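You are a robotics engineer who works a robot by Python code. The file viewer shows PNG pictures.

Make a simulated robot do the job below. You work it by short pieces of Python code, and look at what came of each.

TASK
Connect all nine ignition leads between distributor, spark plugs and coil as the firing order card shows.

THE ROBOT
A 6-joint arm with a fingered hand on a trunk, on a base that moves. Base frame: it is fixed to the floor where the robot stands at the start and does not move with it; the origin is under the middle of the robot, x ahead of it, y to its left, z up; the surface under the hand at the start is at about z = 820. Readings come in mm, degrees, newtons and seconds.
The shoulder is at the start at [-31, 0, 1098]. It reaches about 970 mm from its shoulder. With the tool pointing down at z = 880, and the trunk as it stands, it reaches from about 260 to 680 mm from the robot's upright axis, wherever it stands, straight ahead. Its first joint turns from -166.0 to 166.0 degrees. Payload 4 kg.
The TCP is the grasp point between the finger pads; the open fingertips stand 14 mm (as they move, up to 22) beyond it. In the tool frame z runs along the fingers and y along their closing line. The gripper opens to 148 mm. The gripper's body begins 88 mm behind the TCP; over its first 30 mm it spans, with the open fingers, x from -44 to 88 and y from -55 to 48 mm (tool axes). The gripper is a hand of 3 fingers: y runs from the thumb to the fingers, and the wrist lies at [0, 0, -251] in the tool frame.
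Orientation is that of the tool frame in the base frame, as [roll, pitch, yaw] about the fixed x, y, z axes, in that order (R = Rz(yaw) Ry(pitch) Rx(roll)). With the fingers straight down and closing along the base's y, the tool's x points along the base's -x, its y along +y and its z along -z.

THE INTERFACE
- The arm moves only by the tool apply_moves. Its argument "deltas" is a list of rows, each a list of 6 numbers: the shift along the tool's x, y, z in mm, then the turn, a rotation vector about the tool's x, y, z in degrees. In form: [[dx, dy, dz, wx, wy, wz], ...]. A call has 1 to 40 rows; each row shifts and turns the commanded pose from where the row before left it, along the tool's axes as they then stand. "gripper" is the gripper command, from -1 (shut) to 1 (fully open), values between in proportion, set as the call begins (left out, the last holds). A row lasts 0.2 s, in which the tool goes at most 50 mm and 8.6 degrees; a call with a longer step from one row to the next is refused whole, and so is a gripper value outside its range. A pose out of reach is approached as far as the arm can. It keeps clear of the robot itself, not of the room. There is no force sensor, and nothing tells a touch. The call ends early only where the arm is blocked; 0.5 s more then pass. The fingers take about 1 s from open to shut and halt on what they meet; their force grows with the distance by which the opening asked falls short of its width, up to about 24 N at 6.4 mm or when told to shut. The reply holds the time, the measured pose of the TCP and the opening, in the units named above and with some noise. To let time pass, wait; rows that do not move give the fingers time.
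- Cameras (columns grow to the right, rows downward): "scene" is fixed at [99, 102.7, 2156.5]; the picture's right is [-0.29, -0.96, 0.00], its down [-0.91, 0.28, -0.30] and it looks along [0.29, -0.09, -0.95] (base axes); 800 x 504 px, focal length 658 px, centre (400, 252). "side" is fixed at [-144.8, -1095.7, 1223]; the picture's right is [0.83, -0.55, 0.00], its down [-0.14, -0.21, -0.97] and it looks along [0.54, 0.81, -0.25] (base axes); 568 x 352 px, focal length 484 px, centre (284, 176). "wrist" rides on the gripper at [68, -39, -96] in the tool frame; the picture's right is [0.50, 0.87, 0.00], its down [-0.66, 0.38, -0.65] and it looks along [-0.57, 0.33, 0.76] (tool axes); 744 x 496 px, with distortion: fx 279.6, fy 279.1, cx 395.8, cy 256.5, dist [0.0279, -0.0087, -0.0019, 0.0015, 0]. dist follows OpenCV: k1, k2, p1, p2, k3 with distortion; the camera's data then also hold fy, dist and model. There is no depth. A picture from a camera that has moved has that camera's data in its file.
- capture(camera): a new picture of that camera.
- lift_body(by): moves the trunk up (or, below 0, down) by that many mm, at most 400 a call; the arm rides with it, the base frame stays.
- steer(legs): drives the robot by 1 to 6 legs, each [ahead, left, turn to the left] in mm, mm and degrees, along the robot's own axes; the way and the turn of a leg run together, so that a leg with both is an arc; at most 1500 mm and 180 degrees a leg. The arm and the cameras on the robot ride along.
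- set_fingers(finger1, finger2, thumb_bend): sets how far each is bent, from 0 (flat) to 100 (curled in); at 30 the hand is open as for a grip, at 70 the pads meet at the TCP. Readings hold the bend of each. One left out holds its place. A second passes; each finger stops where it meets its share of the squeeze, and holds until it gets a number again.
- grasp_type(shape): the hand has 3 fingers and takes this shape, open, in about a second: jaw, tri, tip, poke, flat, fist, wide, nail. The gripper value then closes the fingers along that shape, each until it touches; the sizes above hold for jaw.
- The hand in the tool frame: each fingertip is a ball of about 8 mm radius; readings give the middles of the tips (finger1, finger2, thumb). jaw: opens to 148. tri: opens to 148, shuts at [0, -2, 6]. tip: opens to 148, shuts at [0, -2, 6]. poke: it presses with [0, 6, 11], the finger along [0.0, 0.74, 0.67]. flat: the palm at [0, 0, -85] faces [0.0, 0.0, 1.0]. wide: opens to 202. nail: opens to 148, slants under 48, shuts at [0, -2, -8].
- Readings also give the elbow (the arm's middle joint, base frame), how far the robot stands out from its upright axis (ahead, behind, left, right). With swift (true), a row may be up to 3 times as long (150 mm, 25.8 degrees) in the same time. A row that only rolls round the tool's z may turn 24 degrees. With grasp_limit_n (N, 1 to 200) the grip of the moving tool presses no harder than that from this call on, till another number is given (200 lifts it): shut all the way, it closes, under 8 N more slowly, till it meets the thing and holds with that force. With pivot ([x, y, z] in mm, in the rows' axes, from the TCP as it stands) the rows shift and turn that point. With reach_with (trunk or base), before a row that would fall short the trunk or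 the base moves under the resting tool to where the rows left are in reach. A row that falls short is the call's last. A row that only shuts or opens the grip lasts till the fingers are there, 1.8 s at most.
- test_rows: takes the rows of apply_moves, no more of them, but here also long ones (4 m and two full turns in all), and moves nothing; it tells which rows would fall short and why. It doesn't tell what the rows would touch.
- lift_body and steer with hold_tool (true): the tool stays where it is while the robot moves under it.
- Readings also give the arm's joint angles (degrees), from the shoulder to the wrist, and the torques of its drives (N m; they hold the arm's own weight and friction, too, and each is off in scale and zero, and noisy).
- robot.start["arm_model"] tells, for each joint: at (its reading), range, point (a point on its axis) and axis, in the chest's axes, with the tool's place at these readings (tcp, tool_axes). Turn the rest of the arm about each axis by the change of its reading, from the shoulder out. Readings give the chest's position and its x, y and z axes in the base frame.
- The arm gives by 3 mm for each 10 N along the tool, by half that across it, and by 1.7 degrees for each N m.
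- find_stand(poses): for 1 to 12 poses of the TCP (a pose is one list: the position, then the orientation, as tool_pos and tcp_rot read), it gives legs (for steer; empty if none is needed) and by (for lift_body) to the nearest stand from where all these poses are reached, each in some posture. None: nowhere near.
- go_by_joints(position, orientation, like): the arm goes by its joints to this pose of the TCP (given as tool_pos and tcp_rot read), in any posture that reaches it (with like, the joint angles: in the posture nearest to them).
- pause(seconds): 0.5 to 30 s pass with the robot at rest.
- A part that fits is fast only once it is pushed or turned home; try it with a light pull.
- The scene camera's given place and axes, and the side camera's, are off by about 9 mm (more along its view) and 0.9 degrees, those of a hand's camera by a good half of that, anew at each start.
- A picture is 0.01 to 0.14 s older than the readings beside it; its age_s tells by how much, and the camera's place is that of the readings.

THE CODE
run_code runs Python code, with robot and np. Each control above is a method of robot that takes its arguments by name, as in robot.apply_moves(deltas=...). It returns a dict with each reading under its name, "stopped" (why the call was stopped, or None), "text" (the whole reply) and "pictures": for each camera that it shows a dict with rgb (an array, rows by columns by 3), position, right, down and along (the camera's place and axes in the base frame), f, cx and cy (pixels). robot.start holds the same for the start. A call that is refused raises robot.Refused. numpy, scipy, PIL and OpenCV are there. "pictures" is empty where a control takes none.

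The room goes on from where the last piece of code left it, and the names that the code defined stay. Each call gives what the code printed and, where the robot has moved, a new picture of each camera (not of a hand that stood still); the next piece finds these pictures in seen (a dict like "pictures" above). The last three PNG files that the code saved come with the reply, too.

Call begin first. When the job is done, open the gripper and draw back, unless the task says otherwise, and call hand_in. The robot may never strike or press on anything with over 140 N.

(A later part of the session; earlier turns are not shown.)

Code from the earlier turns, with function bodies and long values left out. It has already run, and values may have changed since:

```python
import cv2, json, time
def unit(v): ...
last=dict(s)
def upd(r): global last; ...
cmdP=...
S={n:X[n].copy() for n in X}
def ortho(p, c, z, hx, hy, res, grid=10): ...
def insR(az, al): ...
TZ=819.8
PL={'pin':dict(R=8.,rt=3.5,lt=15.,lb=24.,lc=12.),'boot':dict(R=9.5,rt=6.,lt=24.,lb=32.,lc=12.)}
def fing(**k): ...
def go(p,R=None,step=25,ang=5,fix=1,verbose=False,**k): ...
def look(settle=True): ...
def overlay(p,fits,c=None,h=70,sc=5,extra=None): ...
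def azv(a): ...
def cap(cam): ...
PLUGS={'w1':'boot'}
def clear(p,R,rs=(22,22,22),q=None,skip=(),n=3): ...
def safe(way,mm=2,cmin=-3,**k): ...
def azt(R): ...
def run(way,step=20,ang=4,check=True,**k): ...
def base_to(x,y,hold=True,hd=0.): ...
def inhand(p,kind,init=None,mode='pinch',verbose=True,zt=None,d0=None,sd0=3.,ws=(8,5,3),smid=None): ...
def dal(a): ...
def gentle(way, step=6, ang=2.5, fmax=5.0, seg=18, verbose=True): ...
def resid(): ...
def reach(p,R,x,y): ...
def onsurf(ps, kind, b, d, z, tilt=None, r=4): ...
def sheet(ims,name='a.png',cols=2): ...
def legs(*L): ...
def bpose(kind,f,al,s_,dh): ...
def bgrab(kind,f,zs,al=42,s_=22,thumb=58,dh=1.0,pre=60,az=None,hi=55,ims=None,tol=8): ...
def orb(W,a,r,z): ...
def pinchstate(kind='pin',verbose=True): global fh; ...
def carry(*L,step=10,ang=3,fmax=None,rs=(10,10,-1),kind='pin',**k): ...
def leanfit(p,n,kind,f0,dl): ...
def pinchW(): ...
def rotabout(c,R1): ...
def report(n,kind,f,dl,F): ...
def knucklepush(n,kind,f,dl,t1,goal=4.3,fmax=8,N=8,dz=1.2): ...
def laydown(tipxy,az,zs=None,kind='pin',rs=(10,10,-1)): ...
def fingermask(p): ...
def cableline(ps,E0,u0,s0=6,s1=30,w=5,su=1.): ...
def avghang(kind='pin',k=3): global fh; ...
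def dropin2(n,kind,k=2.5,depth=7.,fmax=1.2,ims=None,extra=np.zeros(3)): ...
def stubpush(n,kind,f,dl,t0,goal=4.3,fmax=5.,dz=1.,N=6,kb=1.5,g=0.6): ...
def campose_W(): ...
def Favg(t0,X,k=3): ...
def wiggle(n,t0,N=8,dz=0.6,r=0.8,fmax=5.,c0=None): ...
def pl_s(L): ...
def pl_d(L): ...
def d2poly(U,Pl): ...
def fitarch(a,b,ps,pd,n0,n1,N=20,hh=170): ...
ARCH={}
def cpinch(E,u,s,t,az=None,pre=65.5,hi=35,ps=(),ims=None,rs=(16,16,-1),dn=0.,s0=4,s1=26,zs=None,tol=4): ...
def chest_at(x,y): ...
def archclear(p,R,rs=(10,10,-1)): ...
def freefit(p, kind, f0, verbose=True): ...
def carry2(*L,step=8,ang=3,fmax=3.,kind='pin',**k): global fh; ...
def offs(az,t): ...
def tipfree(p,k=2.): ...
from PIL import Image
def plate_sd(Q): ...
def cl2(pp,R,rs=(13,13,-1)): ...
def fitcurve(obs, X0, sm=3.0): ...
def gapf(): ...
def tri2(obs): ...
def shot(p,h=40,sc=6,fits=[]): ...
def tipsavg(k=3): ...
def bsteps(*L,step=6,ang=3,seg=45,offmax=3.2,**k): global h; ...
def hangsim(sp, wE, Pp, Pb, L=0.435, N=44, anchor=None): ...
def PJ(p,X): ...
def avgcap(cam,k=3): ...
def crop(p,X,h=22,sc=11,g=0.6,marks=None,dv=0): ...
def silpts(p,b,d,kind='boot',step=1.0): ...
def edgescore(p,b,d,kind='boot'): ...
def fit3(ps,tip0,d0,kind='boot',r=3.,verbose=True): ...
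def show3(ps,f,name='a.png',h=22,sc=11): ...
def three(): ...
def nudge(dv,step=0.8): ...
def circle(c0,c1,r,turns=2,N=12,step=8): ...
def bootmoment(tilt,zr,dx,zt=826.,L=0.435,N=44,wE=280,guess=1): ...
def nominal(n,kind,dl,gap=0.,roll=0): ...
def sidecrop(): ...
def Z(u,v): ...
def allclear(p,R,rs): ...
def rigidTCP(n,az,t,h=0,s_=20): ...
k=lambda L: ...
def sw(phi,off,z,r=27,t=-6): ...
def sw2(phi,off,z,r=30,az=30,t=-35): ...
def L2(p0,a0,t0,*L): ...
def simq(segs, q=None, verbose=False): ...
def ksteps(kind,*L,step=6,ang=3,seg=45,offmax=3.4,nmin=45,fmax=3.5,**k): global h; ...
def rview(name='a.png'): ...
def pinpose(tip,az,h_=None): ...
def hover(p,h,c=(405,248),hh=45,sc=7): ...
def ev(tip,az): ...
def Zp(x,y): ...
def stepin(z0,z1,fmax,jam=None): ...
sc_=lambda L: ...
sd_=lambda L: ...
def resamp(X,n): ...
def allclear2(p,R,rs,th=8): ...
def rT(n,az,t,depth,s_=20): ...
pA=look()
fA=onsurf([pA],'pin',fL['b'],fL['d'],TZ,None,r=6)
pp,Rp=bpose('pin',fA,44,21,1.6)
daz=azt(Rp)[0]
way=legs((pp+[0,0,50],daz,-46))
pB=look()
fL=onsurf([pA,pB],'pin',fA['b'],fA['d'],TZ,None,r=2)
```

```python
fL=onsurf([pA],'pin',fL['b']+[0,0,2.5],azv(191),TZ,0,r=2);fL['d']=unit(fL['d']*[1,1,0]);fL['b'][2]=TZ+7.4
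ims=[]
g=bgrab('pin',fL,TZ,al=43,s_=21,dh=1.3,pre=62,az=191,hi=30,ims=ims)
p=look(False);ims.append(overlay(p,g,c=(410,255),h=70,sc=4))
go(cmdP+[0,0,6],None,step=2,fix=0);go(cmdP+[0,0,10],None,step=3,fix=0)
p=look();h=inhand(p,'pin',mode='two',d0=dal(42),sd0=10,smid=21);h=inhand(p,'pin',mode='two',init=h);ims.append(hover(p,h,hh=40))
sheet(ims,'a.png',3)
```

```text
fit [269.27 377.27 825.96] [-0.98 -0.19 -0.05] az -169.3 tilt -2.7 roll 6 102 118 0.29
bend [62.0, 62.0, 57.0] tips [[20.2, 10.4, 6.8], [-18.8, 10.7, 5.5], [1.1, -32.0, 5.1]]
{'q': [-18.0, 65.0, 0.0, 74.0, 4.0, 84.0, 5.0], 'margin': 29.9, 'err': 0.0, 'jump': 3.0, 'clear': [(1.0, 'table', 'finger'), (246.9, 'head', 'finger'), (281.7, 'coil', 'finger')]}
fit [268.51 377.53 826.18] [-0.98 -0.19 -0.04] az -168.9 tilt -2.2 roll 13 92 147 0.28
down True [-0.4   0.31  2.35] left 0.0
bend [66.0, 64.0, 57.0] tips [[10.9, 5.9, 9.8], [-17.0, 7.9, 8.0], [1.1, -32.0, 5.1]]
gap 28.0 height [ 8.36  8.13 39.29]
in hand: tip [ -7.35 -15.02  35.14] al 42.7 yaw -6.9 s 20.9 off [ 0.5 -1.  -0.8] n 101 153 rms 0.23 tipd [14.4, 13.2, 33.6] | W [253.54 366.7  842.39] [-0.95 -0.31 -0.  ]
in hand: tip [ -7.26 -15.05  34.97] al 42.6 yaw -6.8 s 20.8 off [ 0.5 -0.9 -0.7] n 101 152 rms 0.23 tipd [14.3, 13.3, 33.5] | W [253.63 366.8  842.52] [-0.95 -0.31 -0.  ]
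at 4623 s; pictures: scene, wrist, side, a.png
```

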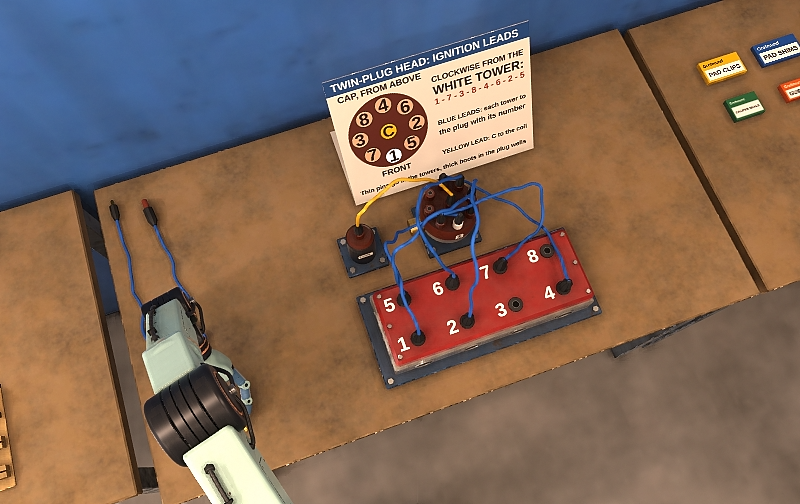

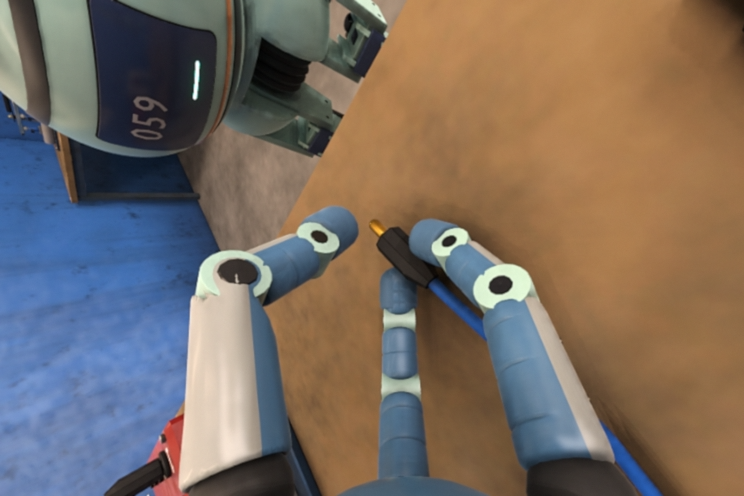

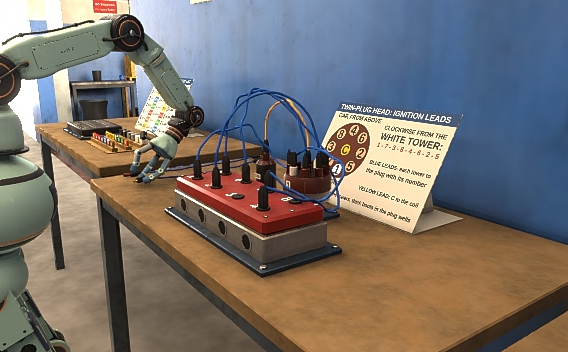

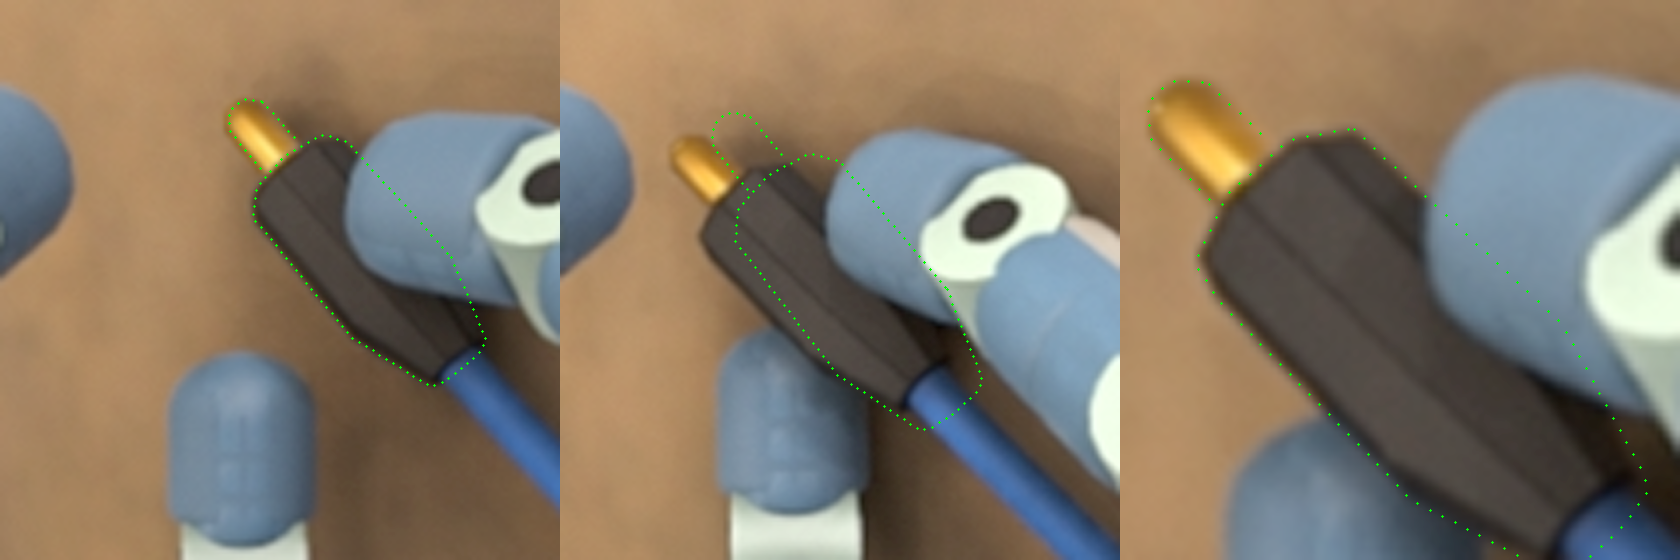

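```python
fing(finger1=70,finger2=70,thumb_bend=67.5);print(gapf())
p=look();h=inhand(p,'pin',mode='two',init=h);h=inhand(p,'pin',mode='two',init=h)
Image.fromarray(hover(p,h)).save('a.png')
```

```text
bend [65.0, 65.0, 67.0] tips [[14.1, 6.0, 8.8], [-14.4, 6.5, 8.8], [-0.1, -14.4, 6.4]]
28.50438562747845
in hand: tip [ -1.54 -19.35  33.71] al 51.9 yaw -3.2 s 20.7 off [-0.3 -2.4 -3.1] n 44 160 rms 0.37 tipd [14.2, 14.8, 18.5] | W [250.56 371.97 846.55] [-0.96 -0.25  0.16]
in hand: tip [  0.18 -15.56  37.34] al 40.1 yaw 0.4 s 21.0 off [ 0.2 -1.5 -1.2] n 78 155 rms 0.24 tipd [14.3, 14.0, 19.0] | W [250.15 373.63 841.31] [-0.98 -0.19 -0.05]
at 4624 s; pictures: scene, wrist, side, a.png
```

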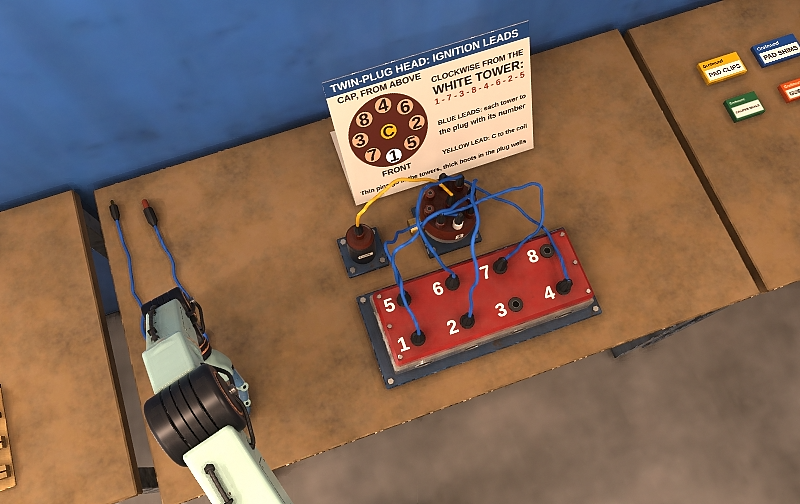

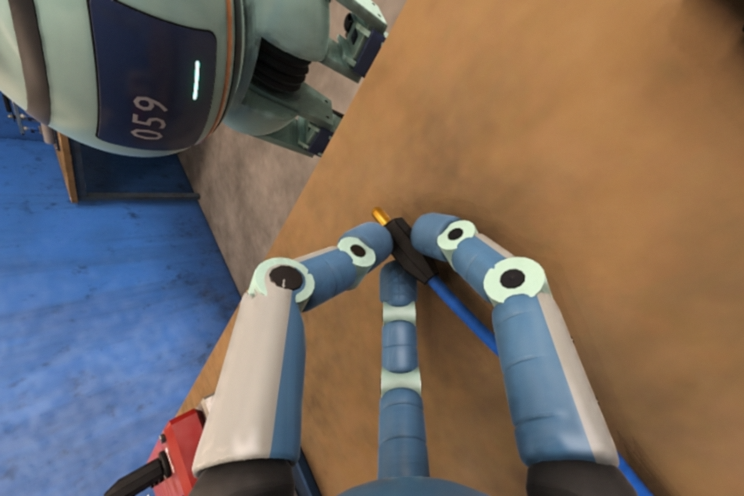

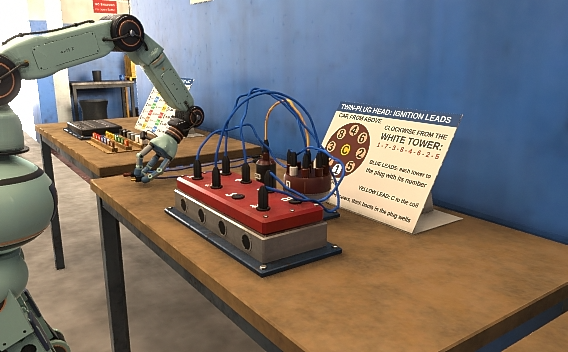

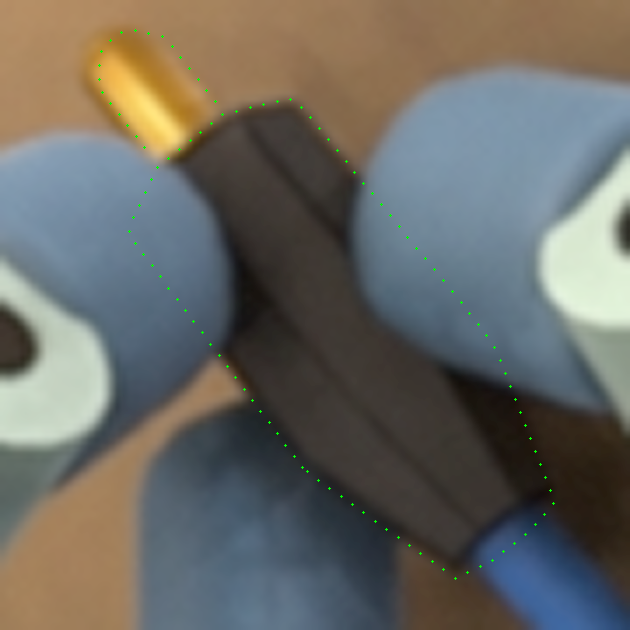

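```python
fing(finger1=70,finger2=70,thumb_bend=68.6)
p=look();h=inhand(p,'pin',mode='two',init=h)
for zt,tt,bx in ((1430,25,-93),(1430,35,-93),(1400,25,-130),(1430,30,-150),(1450,35,-150)):
    print(zt,tt,bx,simq([((-93,230),[((300,380,950),191,-35),((370,380,1150),191,-5),((400,370,1330),191,20),((370,330,zt),188,tt)]),((bx,230),[((265,230,zt),185,tt)])]))
```

```text
bend [66.0, 65.0, 68.0] tips [[13.2, 5.2, 8.1], [-13.8, 5.2, 7.6], [0.1, -12.2, 5.5]]
in hand: tip [ -0.56 -16.76  35.62] al 41.3 yaw 0.3 s 21.4 off [ 0.5 -1.  -0.9] n 67 156 rms 0.25 tipd [14.0, 13.1, 16.5] | W [250.73 372.99 843.36] [-0.98 -0.19 -0.03]
1430 25 -93 [(31, 6, [-15.0, -2.0, 0.0, 75.0, -4.0, 79.0, 6.0]), (36, 6, [2.0, -20.0, 0.0, 92.0, 3.0, 79.0, -7.0])]
1430 35 -93 [(31, 6, [-15.0, -9.0, 0.0, 86.0, -6.0, 64.0, 8.0]), (47, 6, [3.0, -26.0, 0.0, 100.0, 5.0, 67.0, -9.0])]
1400 25 -130 [(31, 6, [-15.0, -3.0, 0.0, 81.0, -4.0, 73.0, 7.0]), (41, 6, [2.0, -16.0, 0.0, 93.0, 3.0, 73.0, -7.0])]
1430 30 -150 [(31, 6, [-15.0, -6.0, 0.0, 80.0, -5.0, 71.0, 7.0]), (42, 6, [2.0, -15.0, 0.0, 89.0, 4.0, 72.0, -7.0])]
1450 35 -150 [(31, 6, [-15.0, -8.0, 0.0, 82.0, -6.0, 68.0, 8.0]), (46, 6, [3.0, -17.0, 0.0, 90.0, 5.0, 68.0, -8.0])]
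at 4625 s; pictures: scene, wrist, side
```

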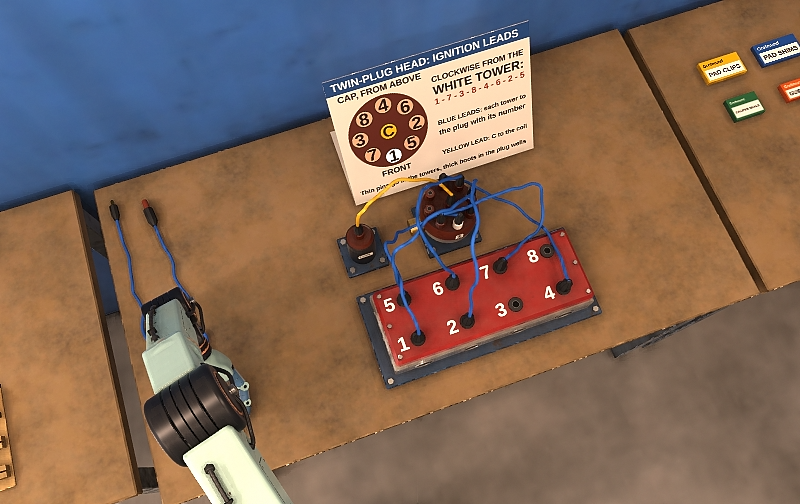

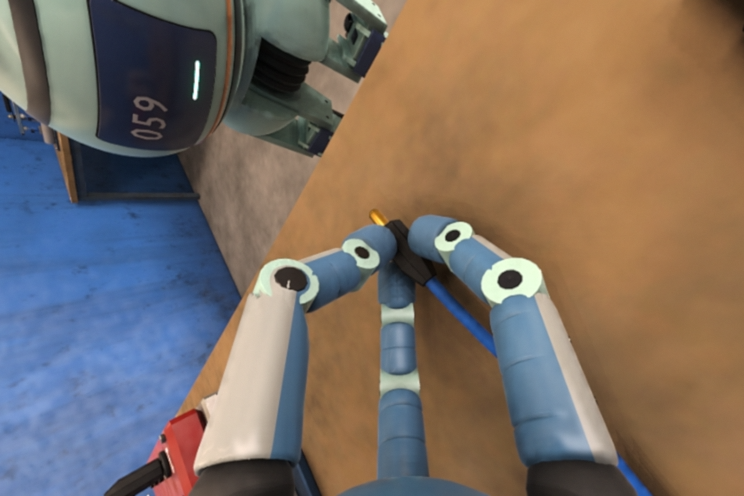

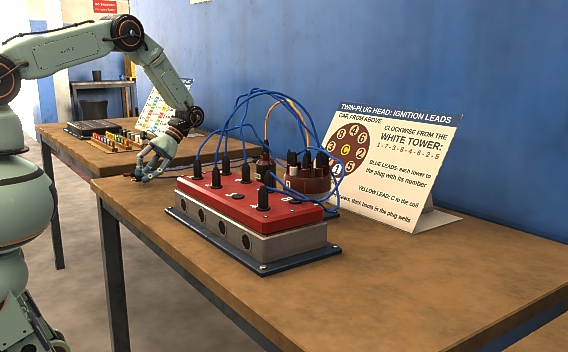

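```python
ok=ksteps('pin',((290,372,950),191,-38),((360,365,1150),191,-12),((420,355,1320),191,10),((400,330,1400),188,20),seg=80,step=8,offmax=4.2,nmin=35)
upd(robot.pause(seconds=2))
b=cap('side');Image.fromarray(cv2.resize(b['rgb'][0:220,60:330],None,fx=4,fy=4,interpolation=cv2.INTER_CUBIC)).save('a.png')
```

```text
{'q': [-13.0, 5.0, 0.0, 70.0, -3.0, 81.0, 5.0], 'margin': 32.1, 'err': 0.0, 'jump': 4.4, 'clear': [(40.9, 'table', 'finger'), (253.7, 'head', 'finger'), (288.5, 'coil', 'finger')]}
[289. 376. 903.] az 191 t -42 al 41 yaw -0 s 21.5 [ 1.  -1.3 -1.1] n 75 gap 27.2 res 0.8
[289. 371. 950.] az 191 t -38 al 46 yaw -0 s 21.4 [ 1.2 -1.3 -1.3] n 91 gap 27.2 res 0.8
[ 312.  370. 1017.] az 191 t -29 al 39 yaw -4 s 21.6 [ 0.5 -1.  -0.8] n 80 gap 27.2 res 0.8
[ 336.  365. 1083.] az 191 t -21 al 47 yaw -1 s 21.5 [ 1.  -1.3 -1.4] n 95 gap 27.2 res 0.4
[ 361.  366. 1151.] az 191 t -12 al 47 yaw -2 s 21.9 [ 1.  -1.4 -1.5] n 93 gap 27.2 res 0.4
[ 379.  363. 1208.] az 191 t -5 al 49 yaw -2 s 22.1 [ 0.9 -1.5 -1.7] n 92 gap 27.2 res 0.4
[ 399.  359. 1263.] az 191 t 3 al 53 yaw -3 s 22.5 [ 0.9 -2.  -2.6] n 90 gap 27.2 res 0.2
[ 421.  355. 1320.] az 191 t 10 al 22 yaw -0 s 31.4 [-0. -0. -0.] n 0 gap 12.6 res 0.4
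stop
at 4654 s; pictures: scene, wrist, side, a.png
```

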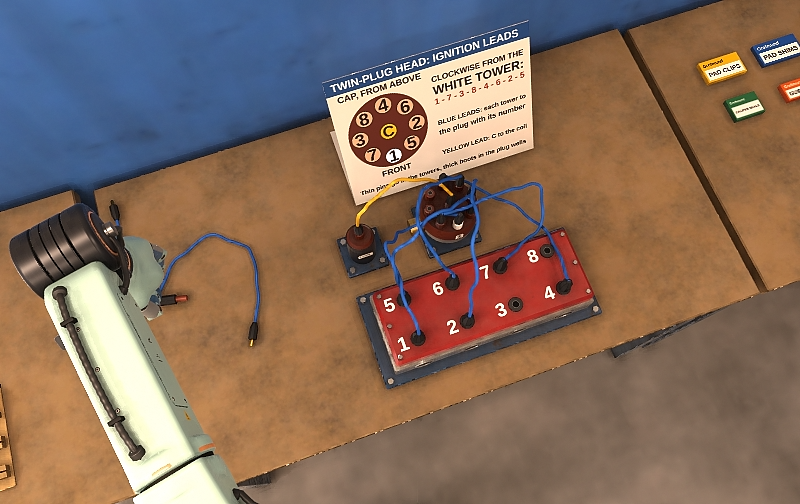

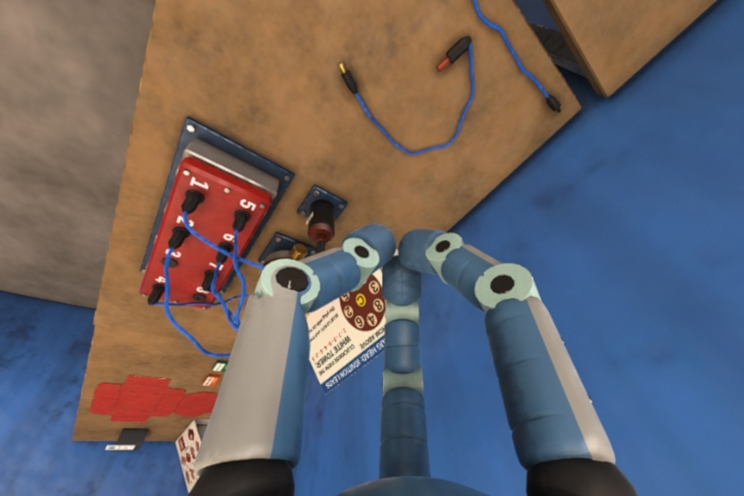

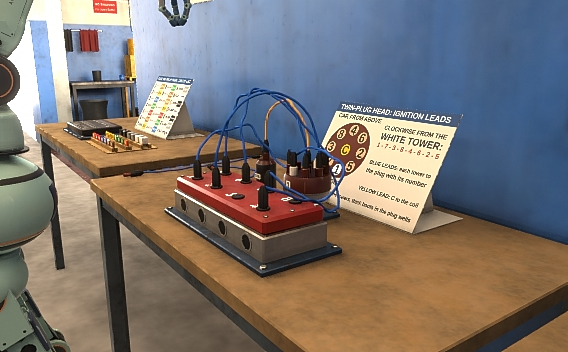

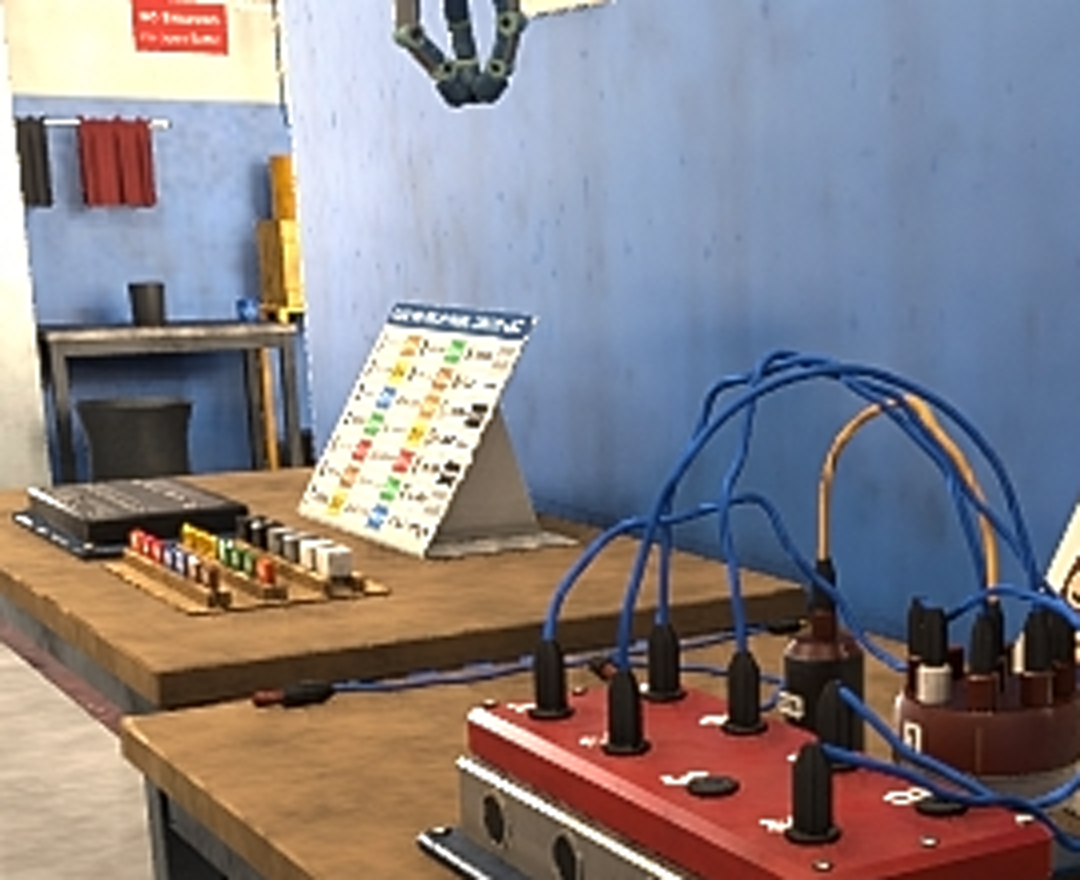

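```python
PLUGS['T3']='pin'
for az in (40,45,50,55,60,105,115,125):
    row=[]
    for t in (30,38,46):
        p_,R=rT('T8',az,t,14,22);c=clear(p_,R,(16,16,13),None,(),3);c=[x for x in c if x[1]!='towers'][0]
        m_=max(((reach(p_,R,-12,y) or [-1])[0],y) for y in (-150,0,100,200))
        row.append('t%d %-24s %5.1f %-8s m%d@%d'%(t,allclear2(p_,R,(16,16,13),3),c[0],c[1],*m_))
    print(az,' | '.join('%-52s'%r for r in row))
PLUGS.pop('T3')
for az in (55,62,70,78):
    row=[]
    for t in (40,46,52):
        p_,R=rT('T3',az,t,14,21);c=clear(p_,R,(16,16,13),None,(),3)[0]
        m_=max(((reach(p_,R,-12,y) or [-1])[0],y) for y in (-150,0,100,200))
        row.append('t%d %-24s %5.1f %-8s m%d@%d'%(t,allclear2(p_,R,(16,16,13),8),c[0],c[1],*m_))
    print('T3',az,' | '.join('%-52s'%r for r in row))
print(last['chest position'],last['robot x, y, heading'])
```

```text
40 t30 4:2f1                     -3.6 plug T4  m18@0    | t38                           -0.6 plug T4  m-1@200  | t46                            2.3 plug T4  m-1@200 
45 t30                           -1.2 plug T4  m23@100  | t38                            1.9 plug T4  m9@0     | t46                            3.6 plug T4  m-1@200 
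50 t30                           -1.3 plug T3  m28@100  | t38                            1.7 plug T3  m18@100  | t46                            3.5 plug T3  m-1@200 
55 t30                           -3.7 plug T3  m32@100  | t38                           -0.8 plug T3  m25@100  | t46                            2.2 plug T3  m16@100 
60 t30 Y:0f2                     -6.0 plug T3  m36@100  | t38                           -3.2 plug T3  m30@200  | t46                           -0.4 plug T3  m25@200 
105 t30 6:-9f2 Y:-34palm           4.2 plug T3  m66@200  | t38 Y:-37palm                  0.9 plug T3  m61@200  | t46 Y:-34palm                 -2.6 plug T3  m54@200 
115 t30 6:-16f2 Y:-27palm          7.3 plug T3  m61@200  | t38 6:0f2 Y:-23palm            5.8 plug T3  m55@200  | t46 Y:-19palm                  2.0 plug T3  m51@200 
125 t30 6:-18f2 Y:-19palm          2.8 plug T3  m57@200  | t38 6:-3f2 Y:-6palm            2.8 plug T3  m51@200  | t46 Y:-1cam                    2.8 plug T3  m45@200 
T3 55 t40                            5.1 towers   m31@200  | t46                            3.1 towers   m27@200  | t52                            1.1 towers   m22@200 
T3 62 t40 Y:5f2                      5.1 towers   m38@200  | t46                            3.1 towers   m35@200  | t52                            1.1 towers   m31@200 
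T3 70 t40 Y:-3palm                   5.1 towers   m46@200  | t46 Y:3palm                    3.1 towers   m43@200  | t52 Y:7f2                      1.1 towers   m39@200 
T3 78 t40 Y:-16palm                  5.1 towers   m54@200  | t46 Y:-12palm                  3.1 towers   m50@200  | t52 Y:-8palm                   1.1 towers   m46@200 
[-132.6, 228.1, 1169.1] [-92.6, 229.5, 0.0]
at 4654 s; pictures: none, as the robot has not moved
```

```python
a=cap('scene')
def onz(p,uv,z):
    v=p['along']+p['right']*(uv[0]-p['cx'])/p['f']+p['down']*(uv[1]-p['cy'])/p['f'];return (p['position']+v*(z-p['position'][2])/v[2]).round(0)
print('wheel',onz(a,(632,437),80)-[-83,-744,0],onz(a,(645,480),80)-[-83,-744,0])
print('table corner',onz(a,(165,503),TZ),onz(a,(95,190),TZ),'neighbour',onz(a,(140,470),TZ+25),'leg',onz(a,(145,478),0),onz(a,(150,490),300))
print('boot tail',onz(a,(160,300),TZ+9),'tip',onz(a,(188,299),TZ+9),'pin',onz(a,(253,340),TZ+8))
fing(finger1=60,finger2=60,thumb_bend=58)
way=legs(((480,380,1100),230,-5),((520,390,960),255,-10));print(safe(way,rs=(26,26,31)));run(way,check=False);go(cmdP+0,None,fix=1);pA=look()
Image.fromarray(ortho(pA,(540,380),TZ+9,130,150,0.35,20)).save('a.png')
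```

```text
wheel [ 65. 144.  80.] [-61. 156.  80.]
table corner [173. 549. 820.] [858. 576. 820.] neighbour [243. 575. 845.] leg [308. 866.   0.] [245. 753. 300.]
boot tail [565. 482. 829.] tip [550. 426. 829.] pin [427. 317. 828.]
bend [61.0, 60.0, 57.0] tips [[22.7, 12.6, 6.2], [-23.6, 13.1, 5.6], [0.2, -32.5, 6.2]]
{'q': [-18.0, 55.0, 0.0, 58.0, -10.0, 69.0, -53.0], 'margin': 33.1, 'err': 0.0, 'jump': 4.2, 'clear': [(124.0, 'table', 'finger'), (268.7, 'coil', 'finger'), (278.7, 'plug K', 'finger')]}
at 4662 s; pictures: scene, wrist, side, a.png
```

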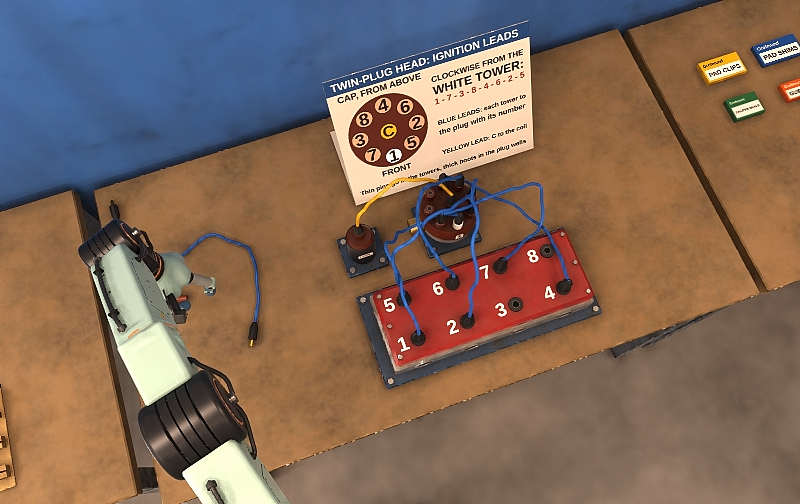

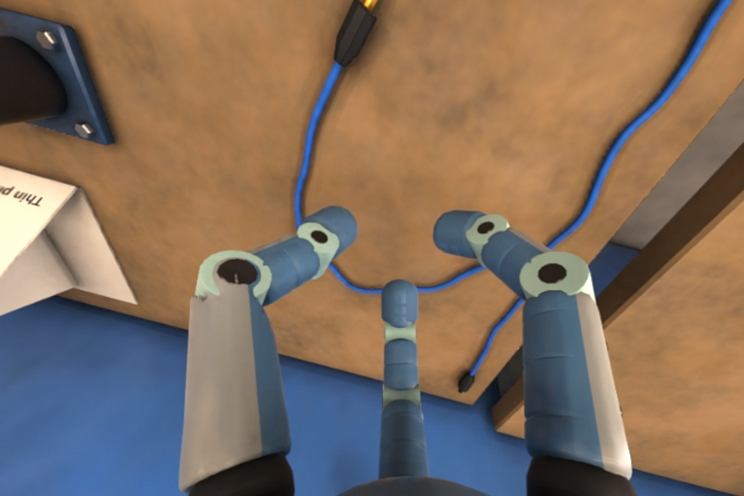

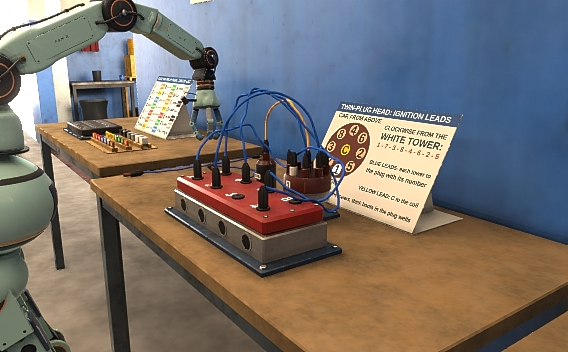

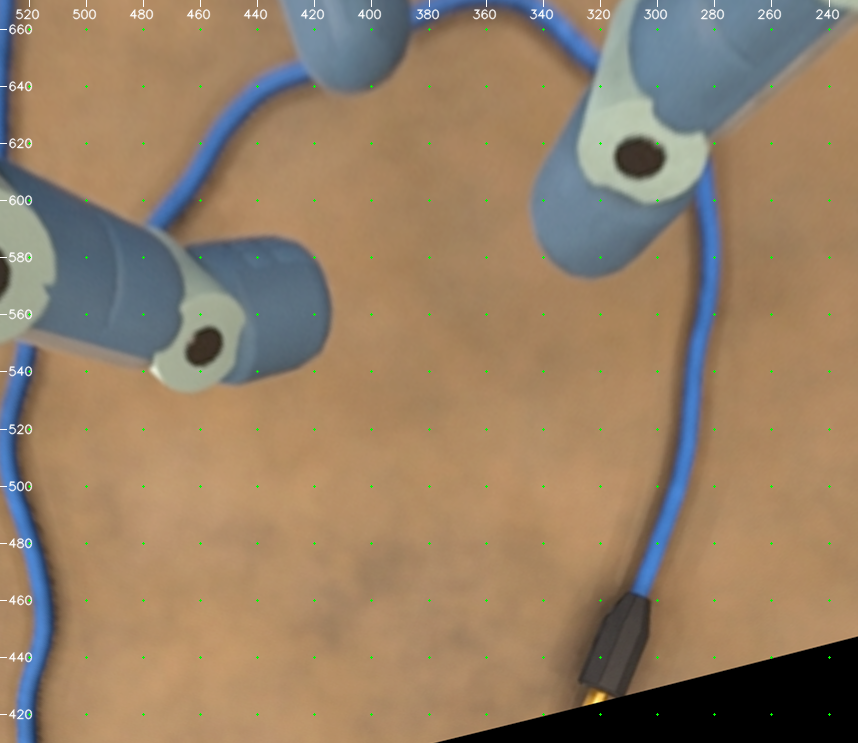

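```python
base_to(-30,420)
fB0=dict(b=np.array([555,444,TZ+9.5]),d=azv(255))
way=legs(((585,470,930),255,-12));print(safe(way,rs=(26,26,31)));run(way,check=False);go(cmdP+0,None,fix=1);pA=look()
Image.fromarray(ortho(pA,(565,460),TZ+9,70,80,0.2,10)).save('a.png')
```

```text
STOPPED stopped in leg 1: the robot was blocked (the scanner: something stands in the base's way); the commanded pose is now the measured one
base [-50.8, 365.0, -0.1] stopped in leg 1: the robot was blocked (the scanner: something stands in the base's way); the commanded pose is now the measured one []
{'q': [-13.0, 59.0, 0.0, 55.0, -12.0, 68.0, -56.0], 'margin': 46.7, 'err': 0.0, 'jump': 6.8, 'clear': [(93.6, 'table', 'finger'), (212.5, 'wall', 'wrist'), (281.7, 'coil', 'finger')]}
at 4671 s; pictures: scene, wrist, side, a.png
```

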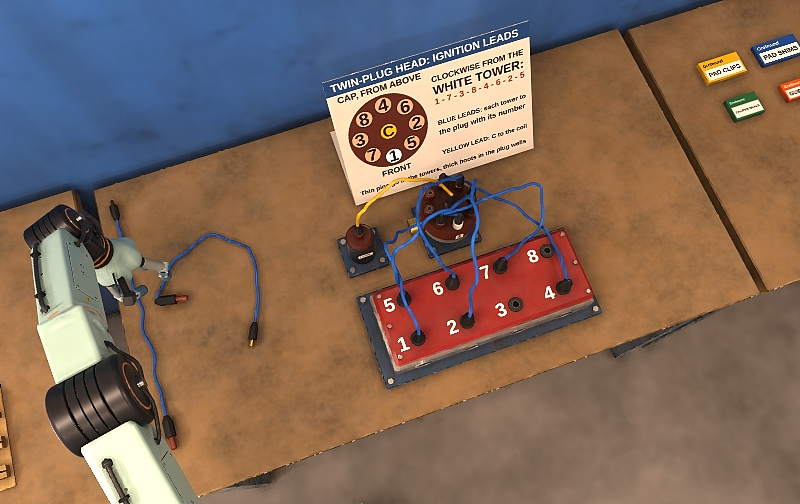

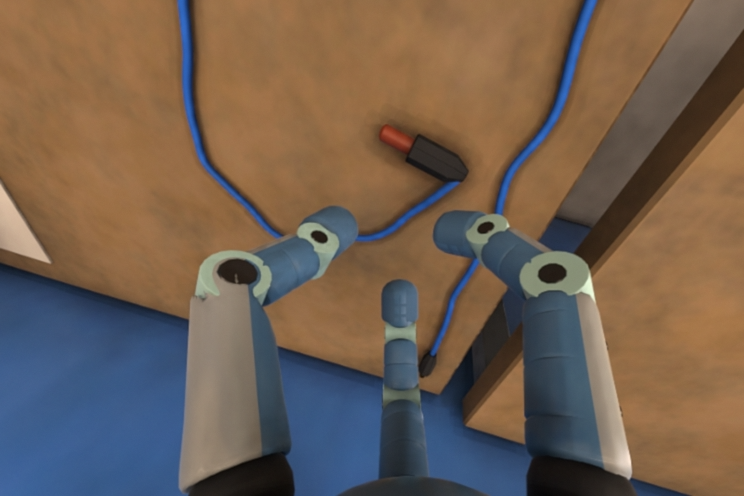

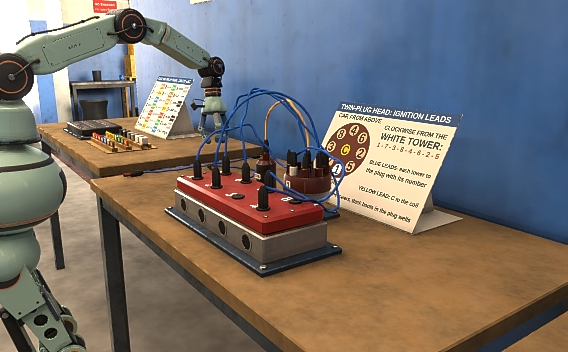

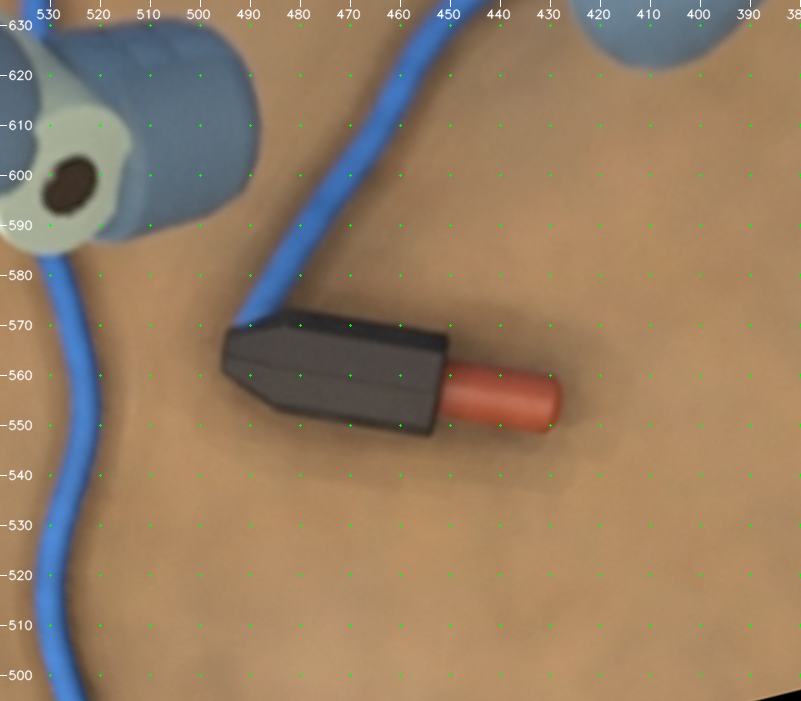

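```python
fB0=onsurf([pA],'boot',np.array([557.5,451,TZ+9.5]),azv(262),TZ,0,r=2)
fing(finger1=68,finger2=68,thumb_bend=30);upd(robot.pause(seconds=0.5))
d=unit(fB0['d']*[1,1,0]);tail=fB0['b']-d*44;R=insR(262,-17)
def pz(s,z): c=tail+d*s;c[2]=TZ+z;return c-R@np.array([0,5.5,6]),R
way=legs((pz(-12,50)[0],262,-17))+[pz(-12,12.5)]+[pz(s,12) for s in (0,30,60,90)]
print(safe(way,rs=(12,12,82),cmin=0))
go(*way[0],step=10,fix=0)
print(gentle(way[1:],step=4,seg=12,fmax=2.5))
print(gentle([(cmdP-d*5+[0,0,3],None),(cmdP-d*5+[0,0,60],None)],step=6,fmax=3))
fing(finger1=60,finger2=60,thumb_bend=58)
go(cmdP+[25,5,15],None,fix=1);pA=look()
Image.fromarray(ortho(pA,(555,380),TZ+9,70,80,0.2,10)).save('a.png')
```

```text
fit [557.87 451.57 828.21] [-0.16 -0.99 -0.01] az -99.3 tilt -0.8 roll -14 143 168 0.18
bend [68.0, 68.0, 47.0] tips [[10.0, 6.5, 6.5], [-9.6, 6.1, 5.8], [0.1, -68.2, 8.0]]
{'q': [-10.0, 60.0, 0.0, 70.0, -21.0, 53.0, -58.0], 'margin': 47.9, 'err': 0.0, 'jump': 5.0, 'clear': [(3.9, 'table', 'finger'), (217.7, 'wall', 'wrist'), (218.7, 'coil', 'finger')]}
felt [0.6, 0.6, 0.5, 0.6, 0.5, 0.6, 0.8, 0.7, 0.5, 0.5, 0.7, 0.6, 0.7, 0.8, 0.6]
True
felt [0.6, 0.6, 0.5, 0.6, 0.7]
True
bend [60.0, 60.0, 57.0] tips [[23.2, 12.7, 5.5], [-23.2, 13.1, 6.1], [0.4, -33.2, 5.9]]
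at 4697 s; pictures: scene, wrist, side, a.png
```

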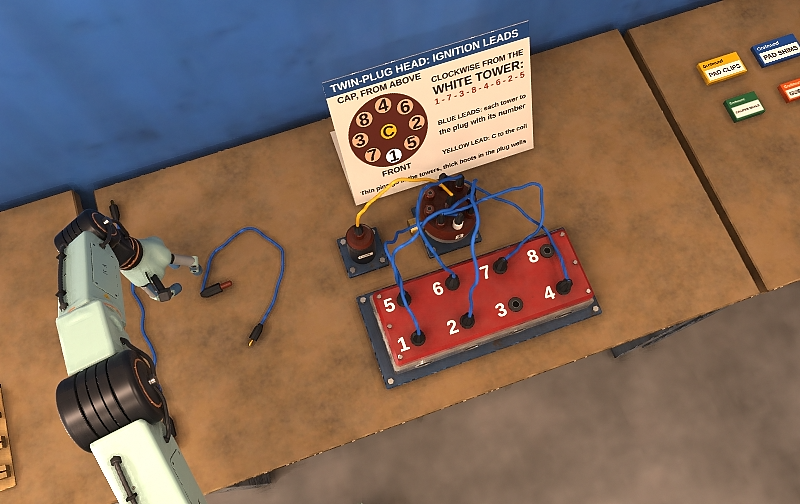

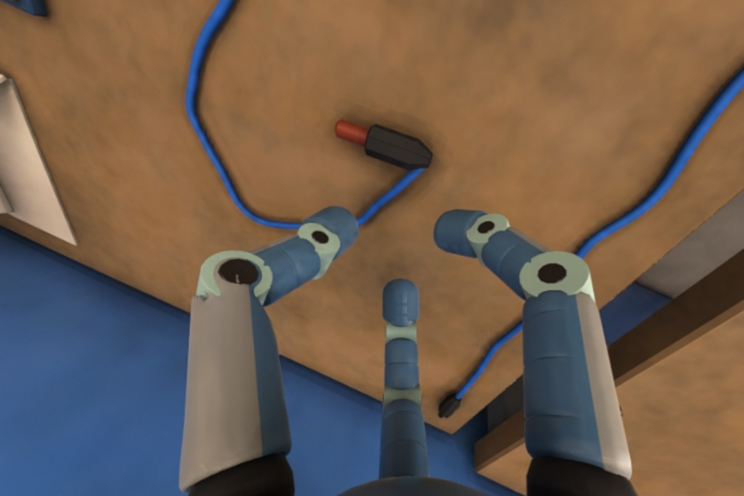

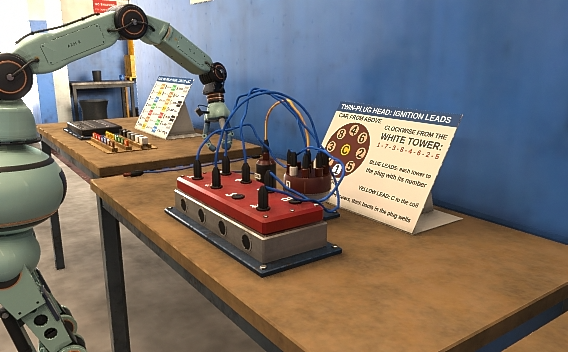

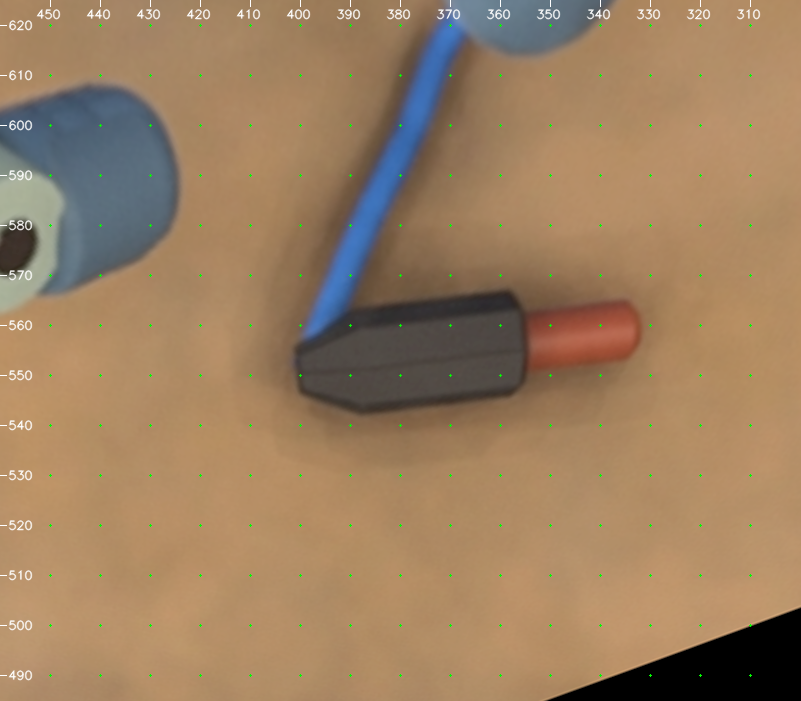

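```python
fB0=onsurf([pA],'boot',np.array([556.5,355.5,TZ+9.5]),azv(277),TZ,0,r=2);fB0['d']=unit(fB0['d']*[1,1,0]);fB0['b'][2]=TZ+9.2
ims=[]
g=bgrab('boot',fB0,TZ,al=78,s_=13,dh=1.0,pre=60,thumb=45,az=277,hi=40,ims=ims)
p=look(False);ims.append(overlay(p,g,c=(410,255),h=70,sc=4))
P0=cmdP.copy()
way=legs((P0+[0,0,12],277,-12),((500,330,P0[2]+15),250,-12),((400,350,P0[2]+12),205,-12),((385,352,P0[2]+0.5),200,-12))
print(safe(way,rs=(20,20,54),cmin=-2))
for w in way: go(*w,step=6,ang=3,fix=0);print(gapf(),resid())
fing(finger1=58,finger2=58);go(cmdP+[0,0,60],None,step=6,fix=0);go(cmdP+[25,-25,10],None,fix=1);pA=look()
ims.append(ortho(pA,(400,350),TZ+9,70,70,0.25,10));sheet(ims,'a.png',3)
```

```text
fit [556.32 357.02 829.06] [ 0.12 -0.99  0.01] az -83.1 tilt 0.4 roll -2 158 173 0.17
bend [60.0, 60.0, 46.0] tips [[23.2, 12.7, 5.5], [-23.2, 13.1, 6.1], [0.1, -53.4, 6.3]]
{'q': [-5.0, 57.0, 0.0, 76.0, -18.0, 44.0, -79.0], 'margin': 57.9, 'err': 0.0, 'jump': 7.0, 'clear': [(4.6, 'table', 'finger'), (217.3, 'coil', 'finger'), (239.0, 'wall', 'wrist')]}
fit [556.23 357.19 828.58] [ 0.13 -0.99 -0.01] az -82.8 tilt -0.5 roll 3 117 212 0.16
down True [-0.36 -0.27  1.43] left 0.0
bend [62.0, 66.0, 46.0] tips [[19.7, 10.9, 7.6], [-11.0, 4.7, 8.6], [0.1, -53.4, 6.3]]
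gap 31.3 height [ 8.17  8.48 22.81]
{'q': [-1.0, 46.0, 0.0, 105.0, -7.0, 37.0, -14.0], 'margin': 41.9, 'err': 0.0, 'jump': 7.1, 'clear': [(2.4, 'table', 'finger'), (175.8, 'coil', 'finger'), (181.9, 'head', 'finger')]}
31.70772776469484 0.6963529388338813
31.70772776469484 0.512777117603568
31.70772776469484 0.827451311957766
33.461769229973484 0.41250338185040075
30.957228558125163 6.2572648064803955
bend [57.0, 58.0, 46.0] tips [[28.2, 12.9, 8.9], [-25.3, 12.2, 8.9], [0.1, -53.4, 6.3]]
at 4723 s; pictures: scene, wrist, side, a.png
```

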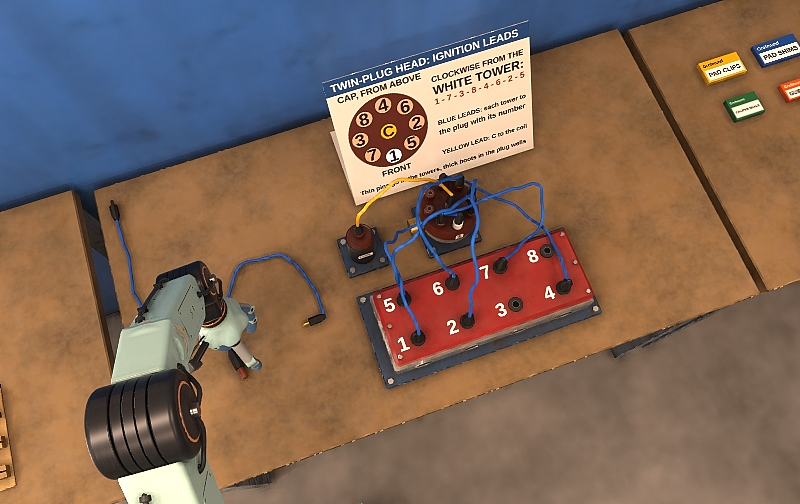

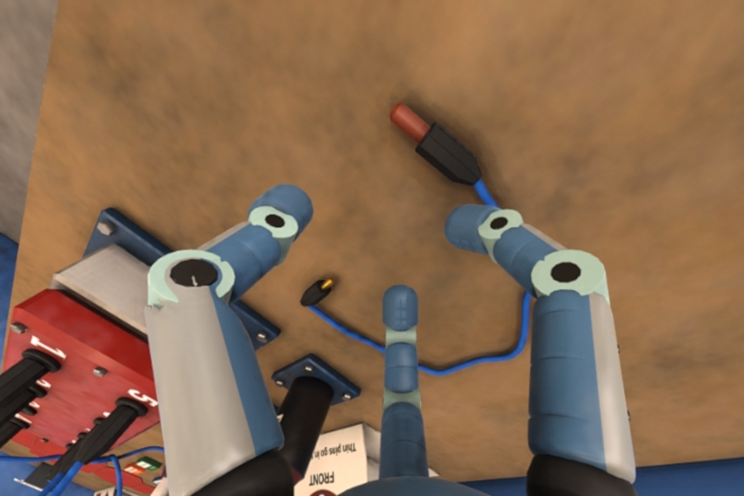

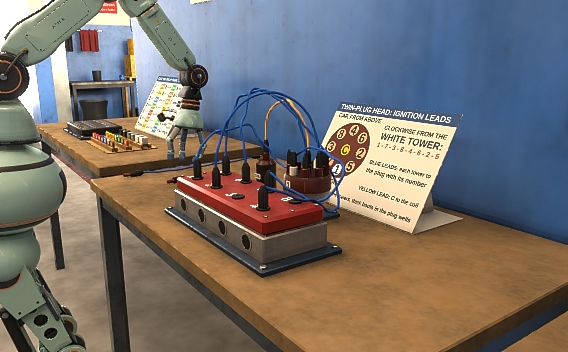

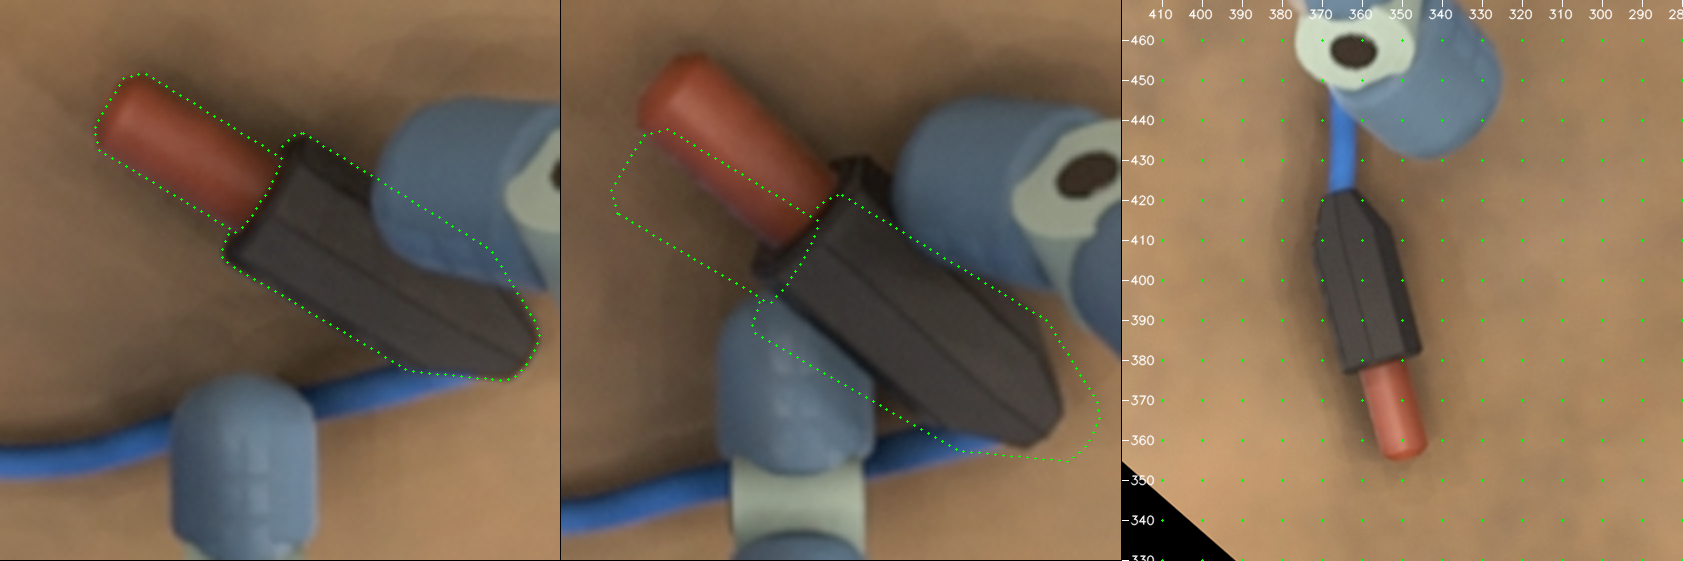

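```python
fB0=onsurf([pA],'boot',np.array([379,355,TZ+9.5]),azv(194),TZ,0,r=2);fB0['d']=unit(fB0['d']*[1,1,0]);fB0['b'][2]=TZ+9.3
ims=[]
g=bgrab('boot',fB0,TZ,al=44,s_=24,dh=0.6,pre=61,thumb=58,az=194,hi=45,ims=ims)
go(cmdP+[0,0,6],None,step=2,fix=0);go(cmdP+[0,0,10],None,step=3,fix=0)
fing(finger1=70,finger2=70,thumb_bend=65.5);print(gapf())
p=look();h=inhand(p,'boot',mode='two',d0=dal(42),sd0=10,smid=24);h=inhand(p,'boot',mode='two',init=h);ims.append(hover(p,h,hh=70,sc=4))
sheet(ims,'a.png',2)
```

```text
fit [378.73 354.73 828.13] [-0.97 -0.26 -0.03] az -165.0 tilt -1.5 roll -4 178 194 0.16
bend [61.0, 61.0, 57.0] tips [[22.0, 12.3, 6.2], [-22.3, 12.8, 6.6], [-0.1, -32.3, 6.7]]
{'q': [-4.0, 68.0, 0.0, 64.0, -8.0, 89.0, -7.0], 'margin': 24.1, 'err': 0.0, 'jump': 11.3, 'clear': [(2.8, 'table', 'finger'), (221.5, 'head', 'finger'), (223.7, 'coil', 'finger')]}
fit [377.64 354.64 829.03] [-0.97 -0.24  0.02] az -165.9 tilt 0.9 roll 0 144 198 0.14
down True [-0.13  0.32  0.48] left 0.0
bend [65.0, 62.0, 57.0] tips [[11.7, 4.9, 10.1], [-20.8, 8.7, 8.9], [-0.1, -32.3, 6.7]]
gap 32.7 height [10.39  8.49 39.51]
bend [65.0, 62.0, 65.0] tips [[12.5, 5.3, 8.1], [-17.4, 9.9, 10.1], [-0.1, -16.8, 5.0]]
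30.3178165440719
in hand: tip [-10.89 -23.68  45.16] al 41.7 yaw -9.1 s 23.8 off [ 0.3 -0.7 -0.6] n 100 198 rms 0.16 tipd [16.0, 15.2, 22.2] | W [353.48 337.41 842.29] [-0.92 -0.39 -0.04]
in hand: tip [-10.7  -23.78  44.81] al 42.0 yaw -9.0 s 23.6 off [ 0.2 -0.6 -0.5] n 96 198 rms 0.16 tipd [15.9, 15.3, 22.0] | W [353.61 337.63 842.6 ] [-0.92 -0.39 -0.04]
at 4740 s; pictures: scene, wrist, side, a.png
```

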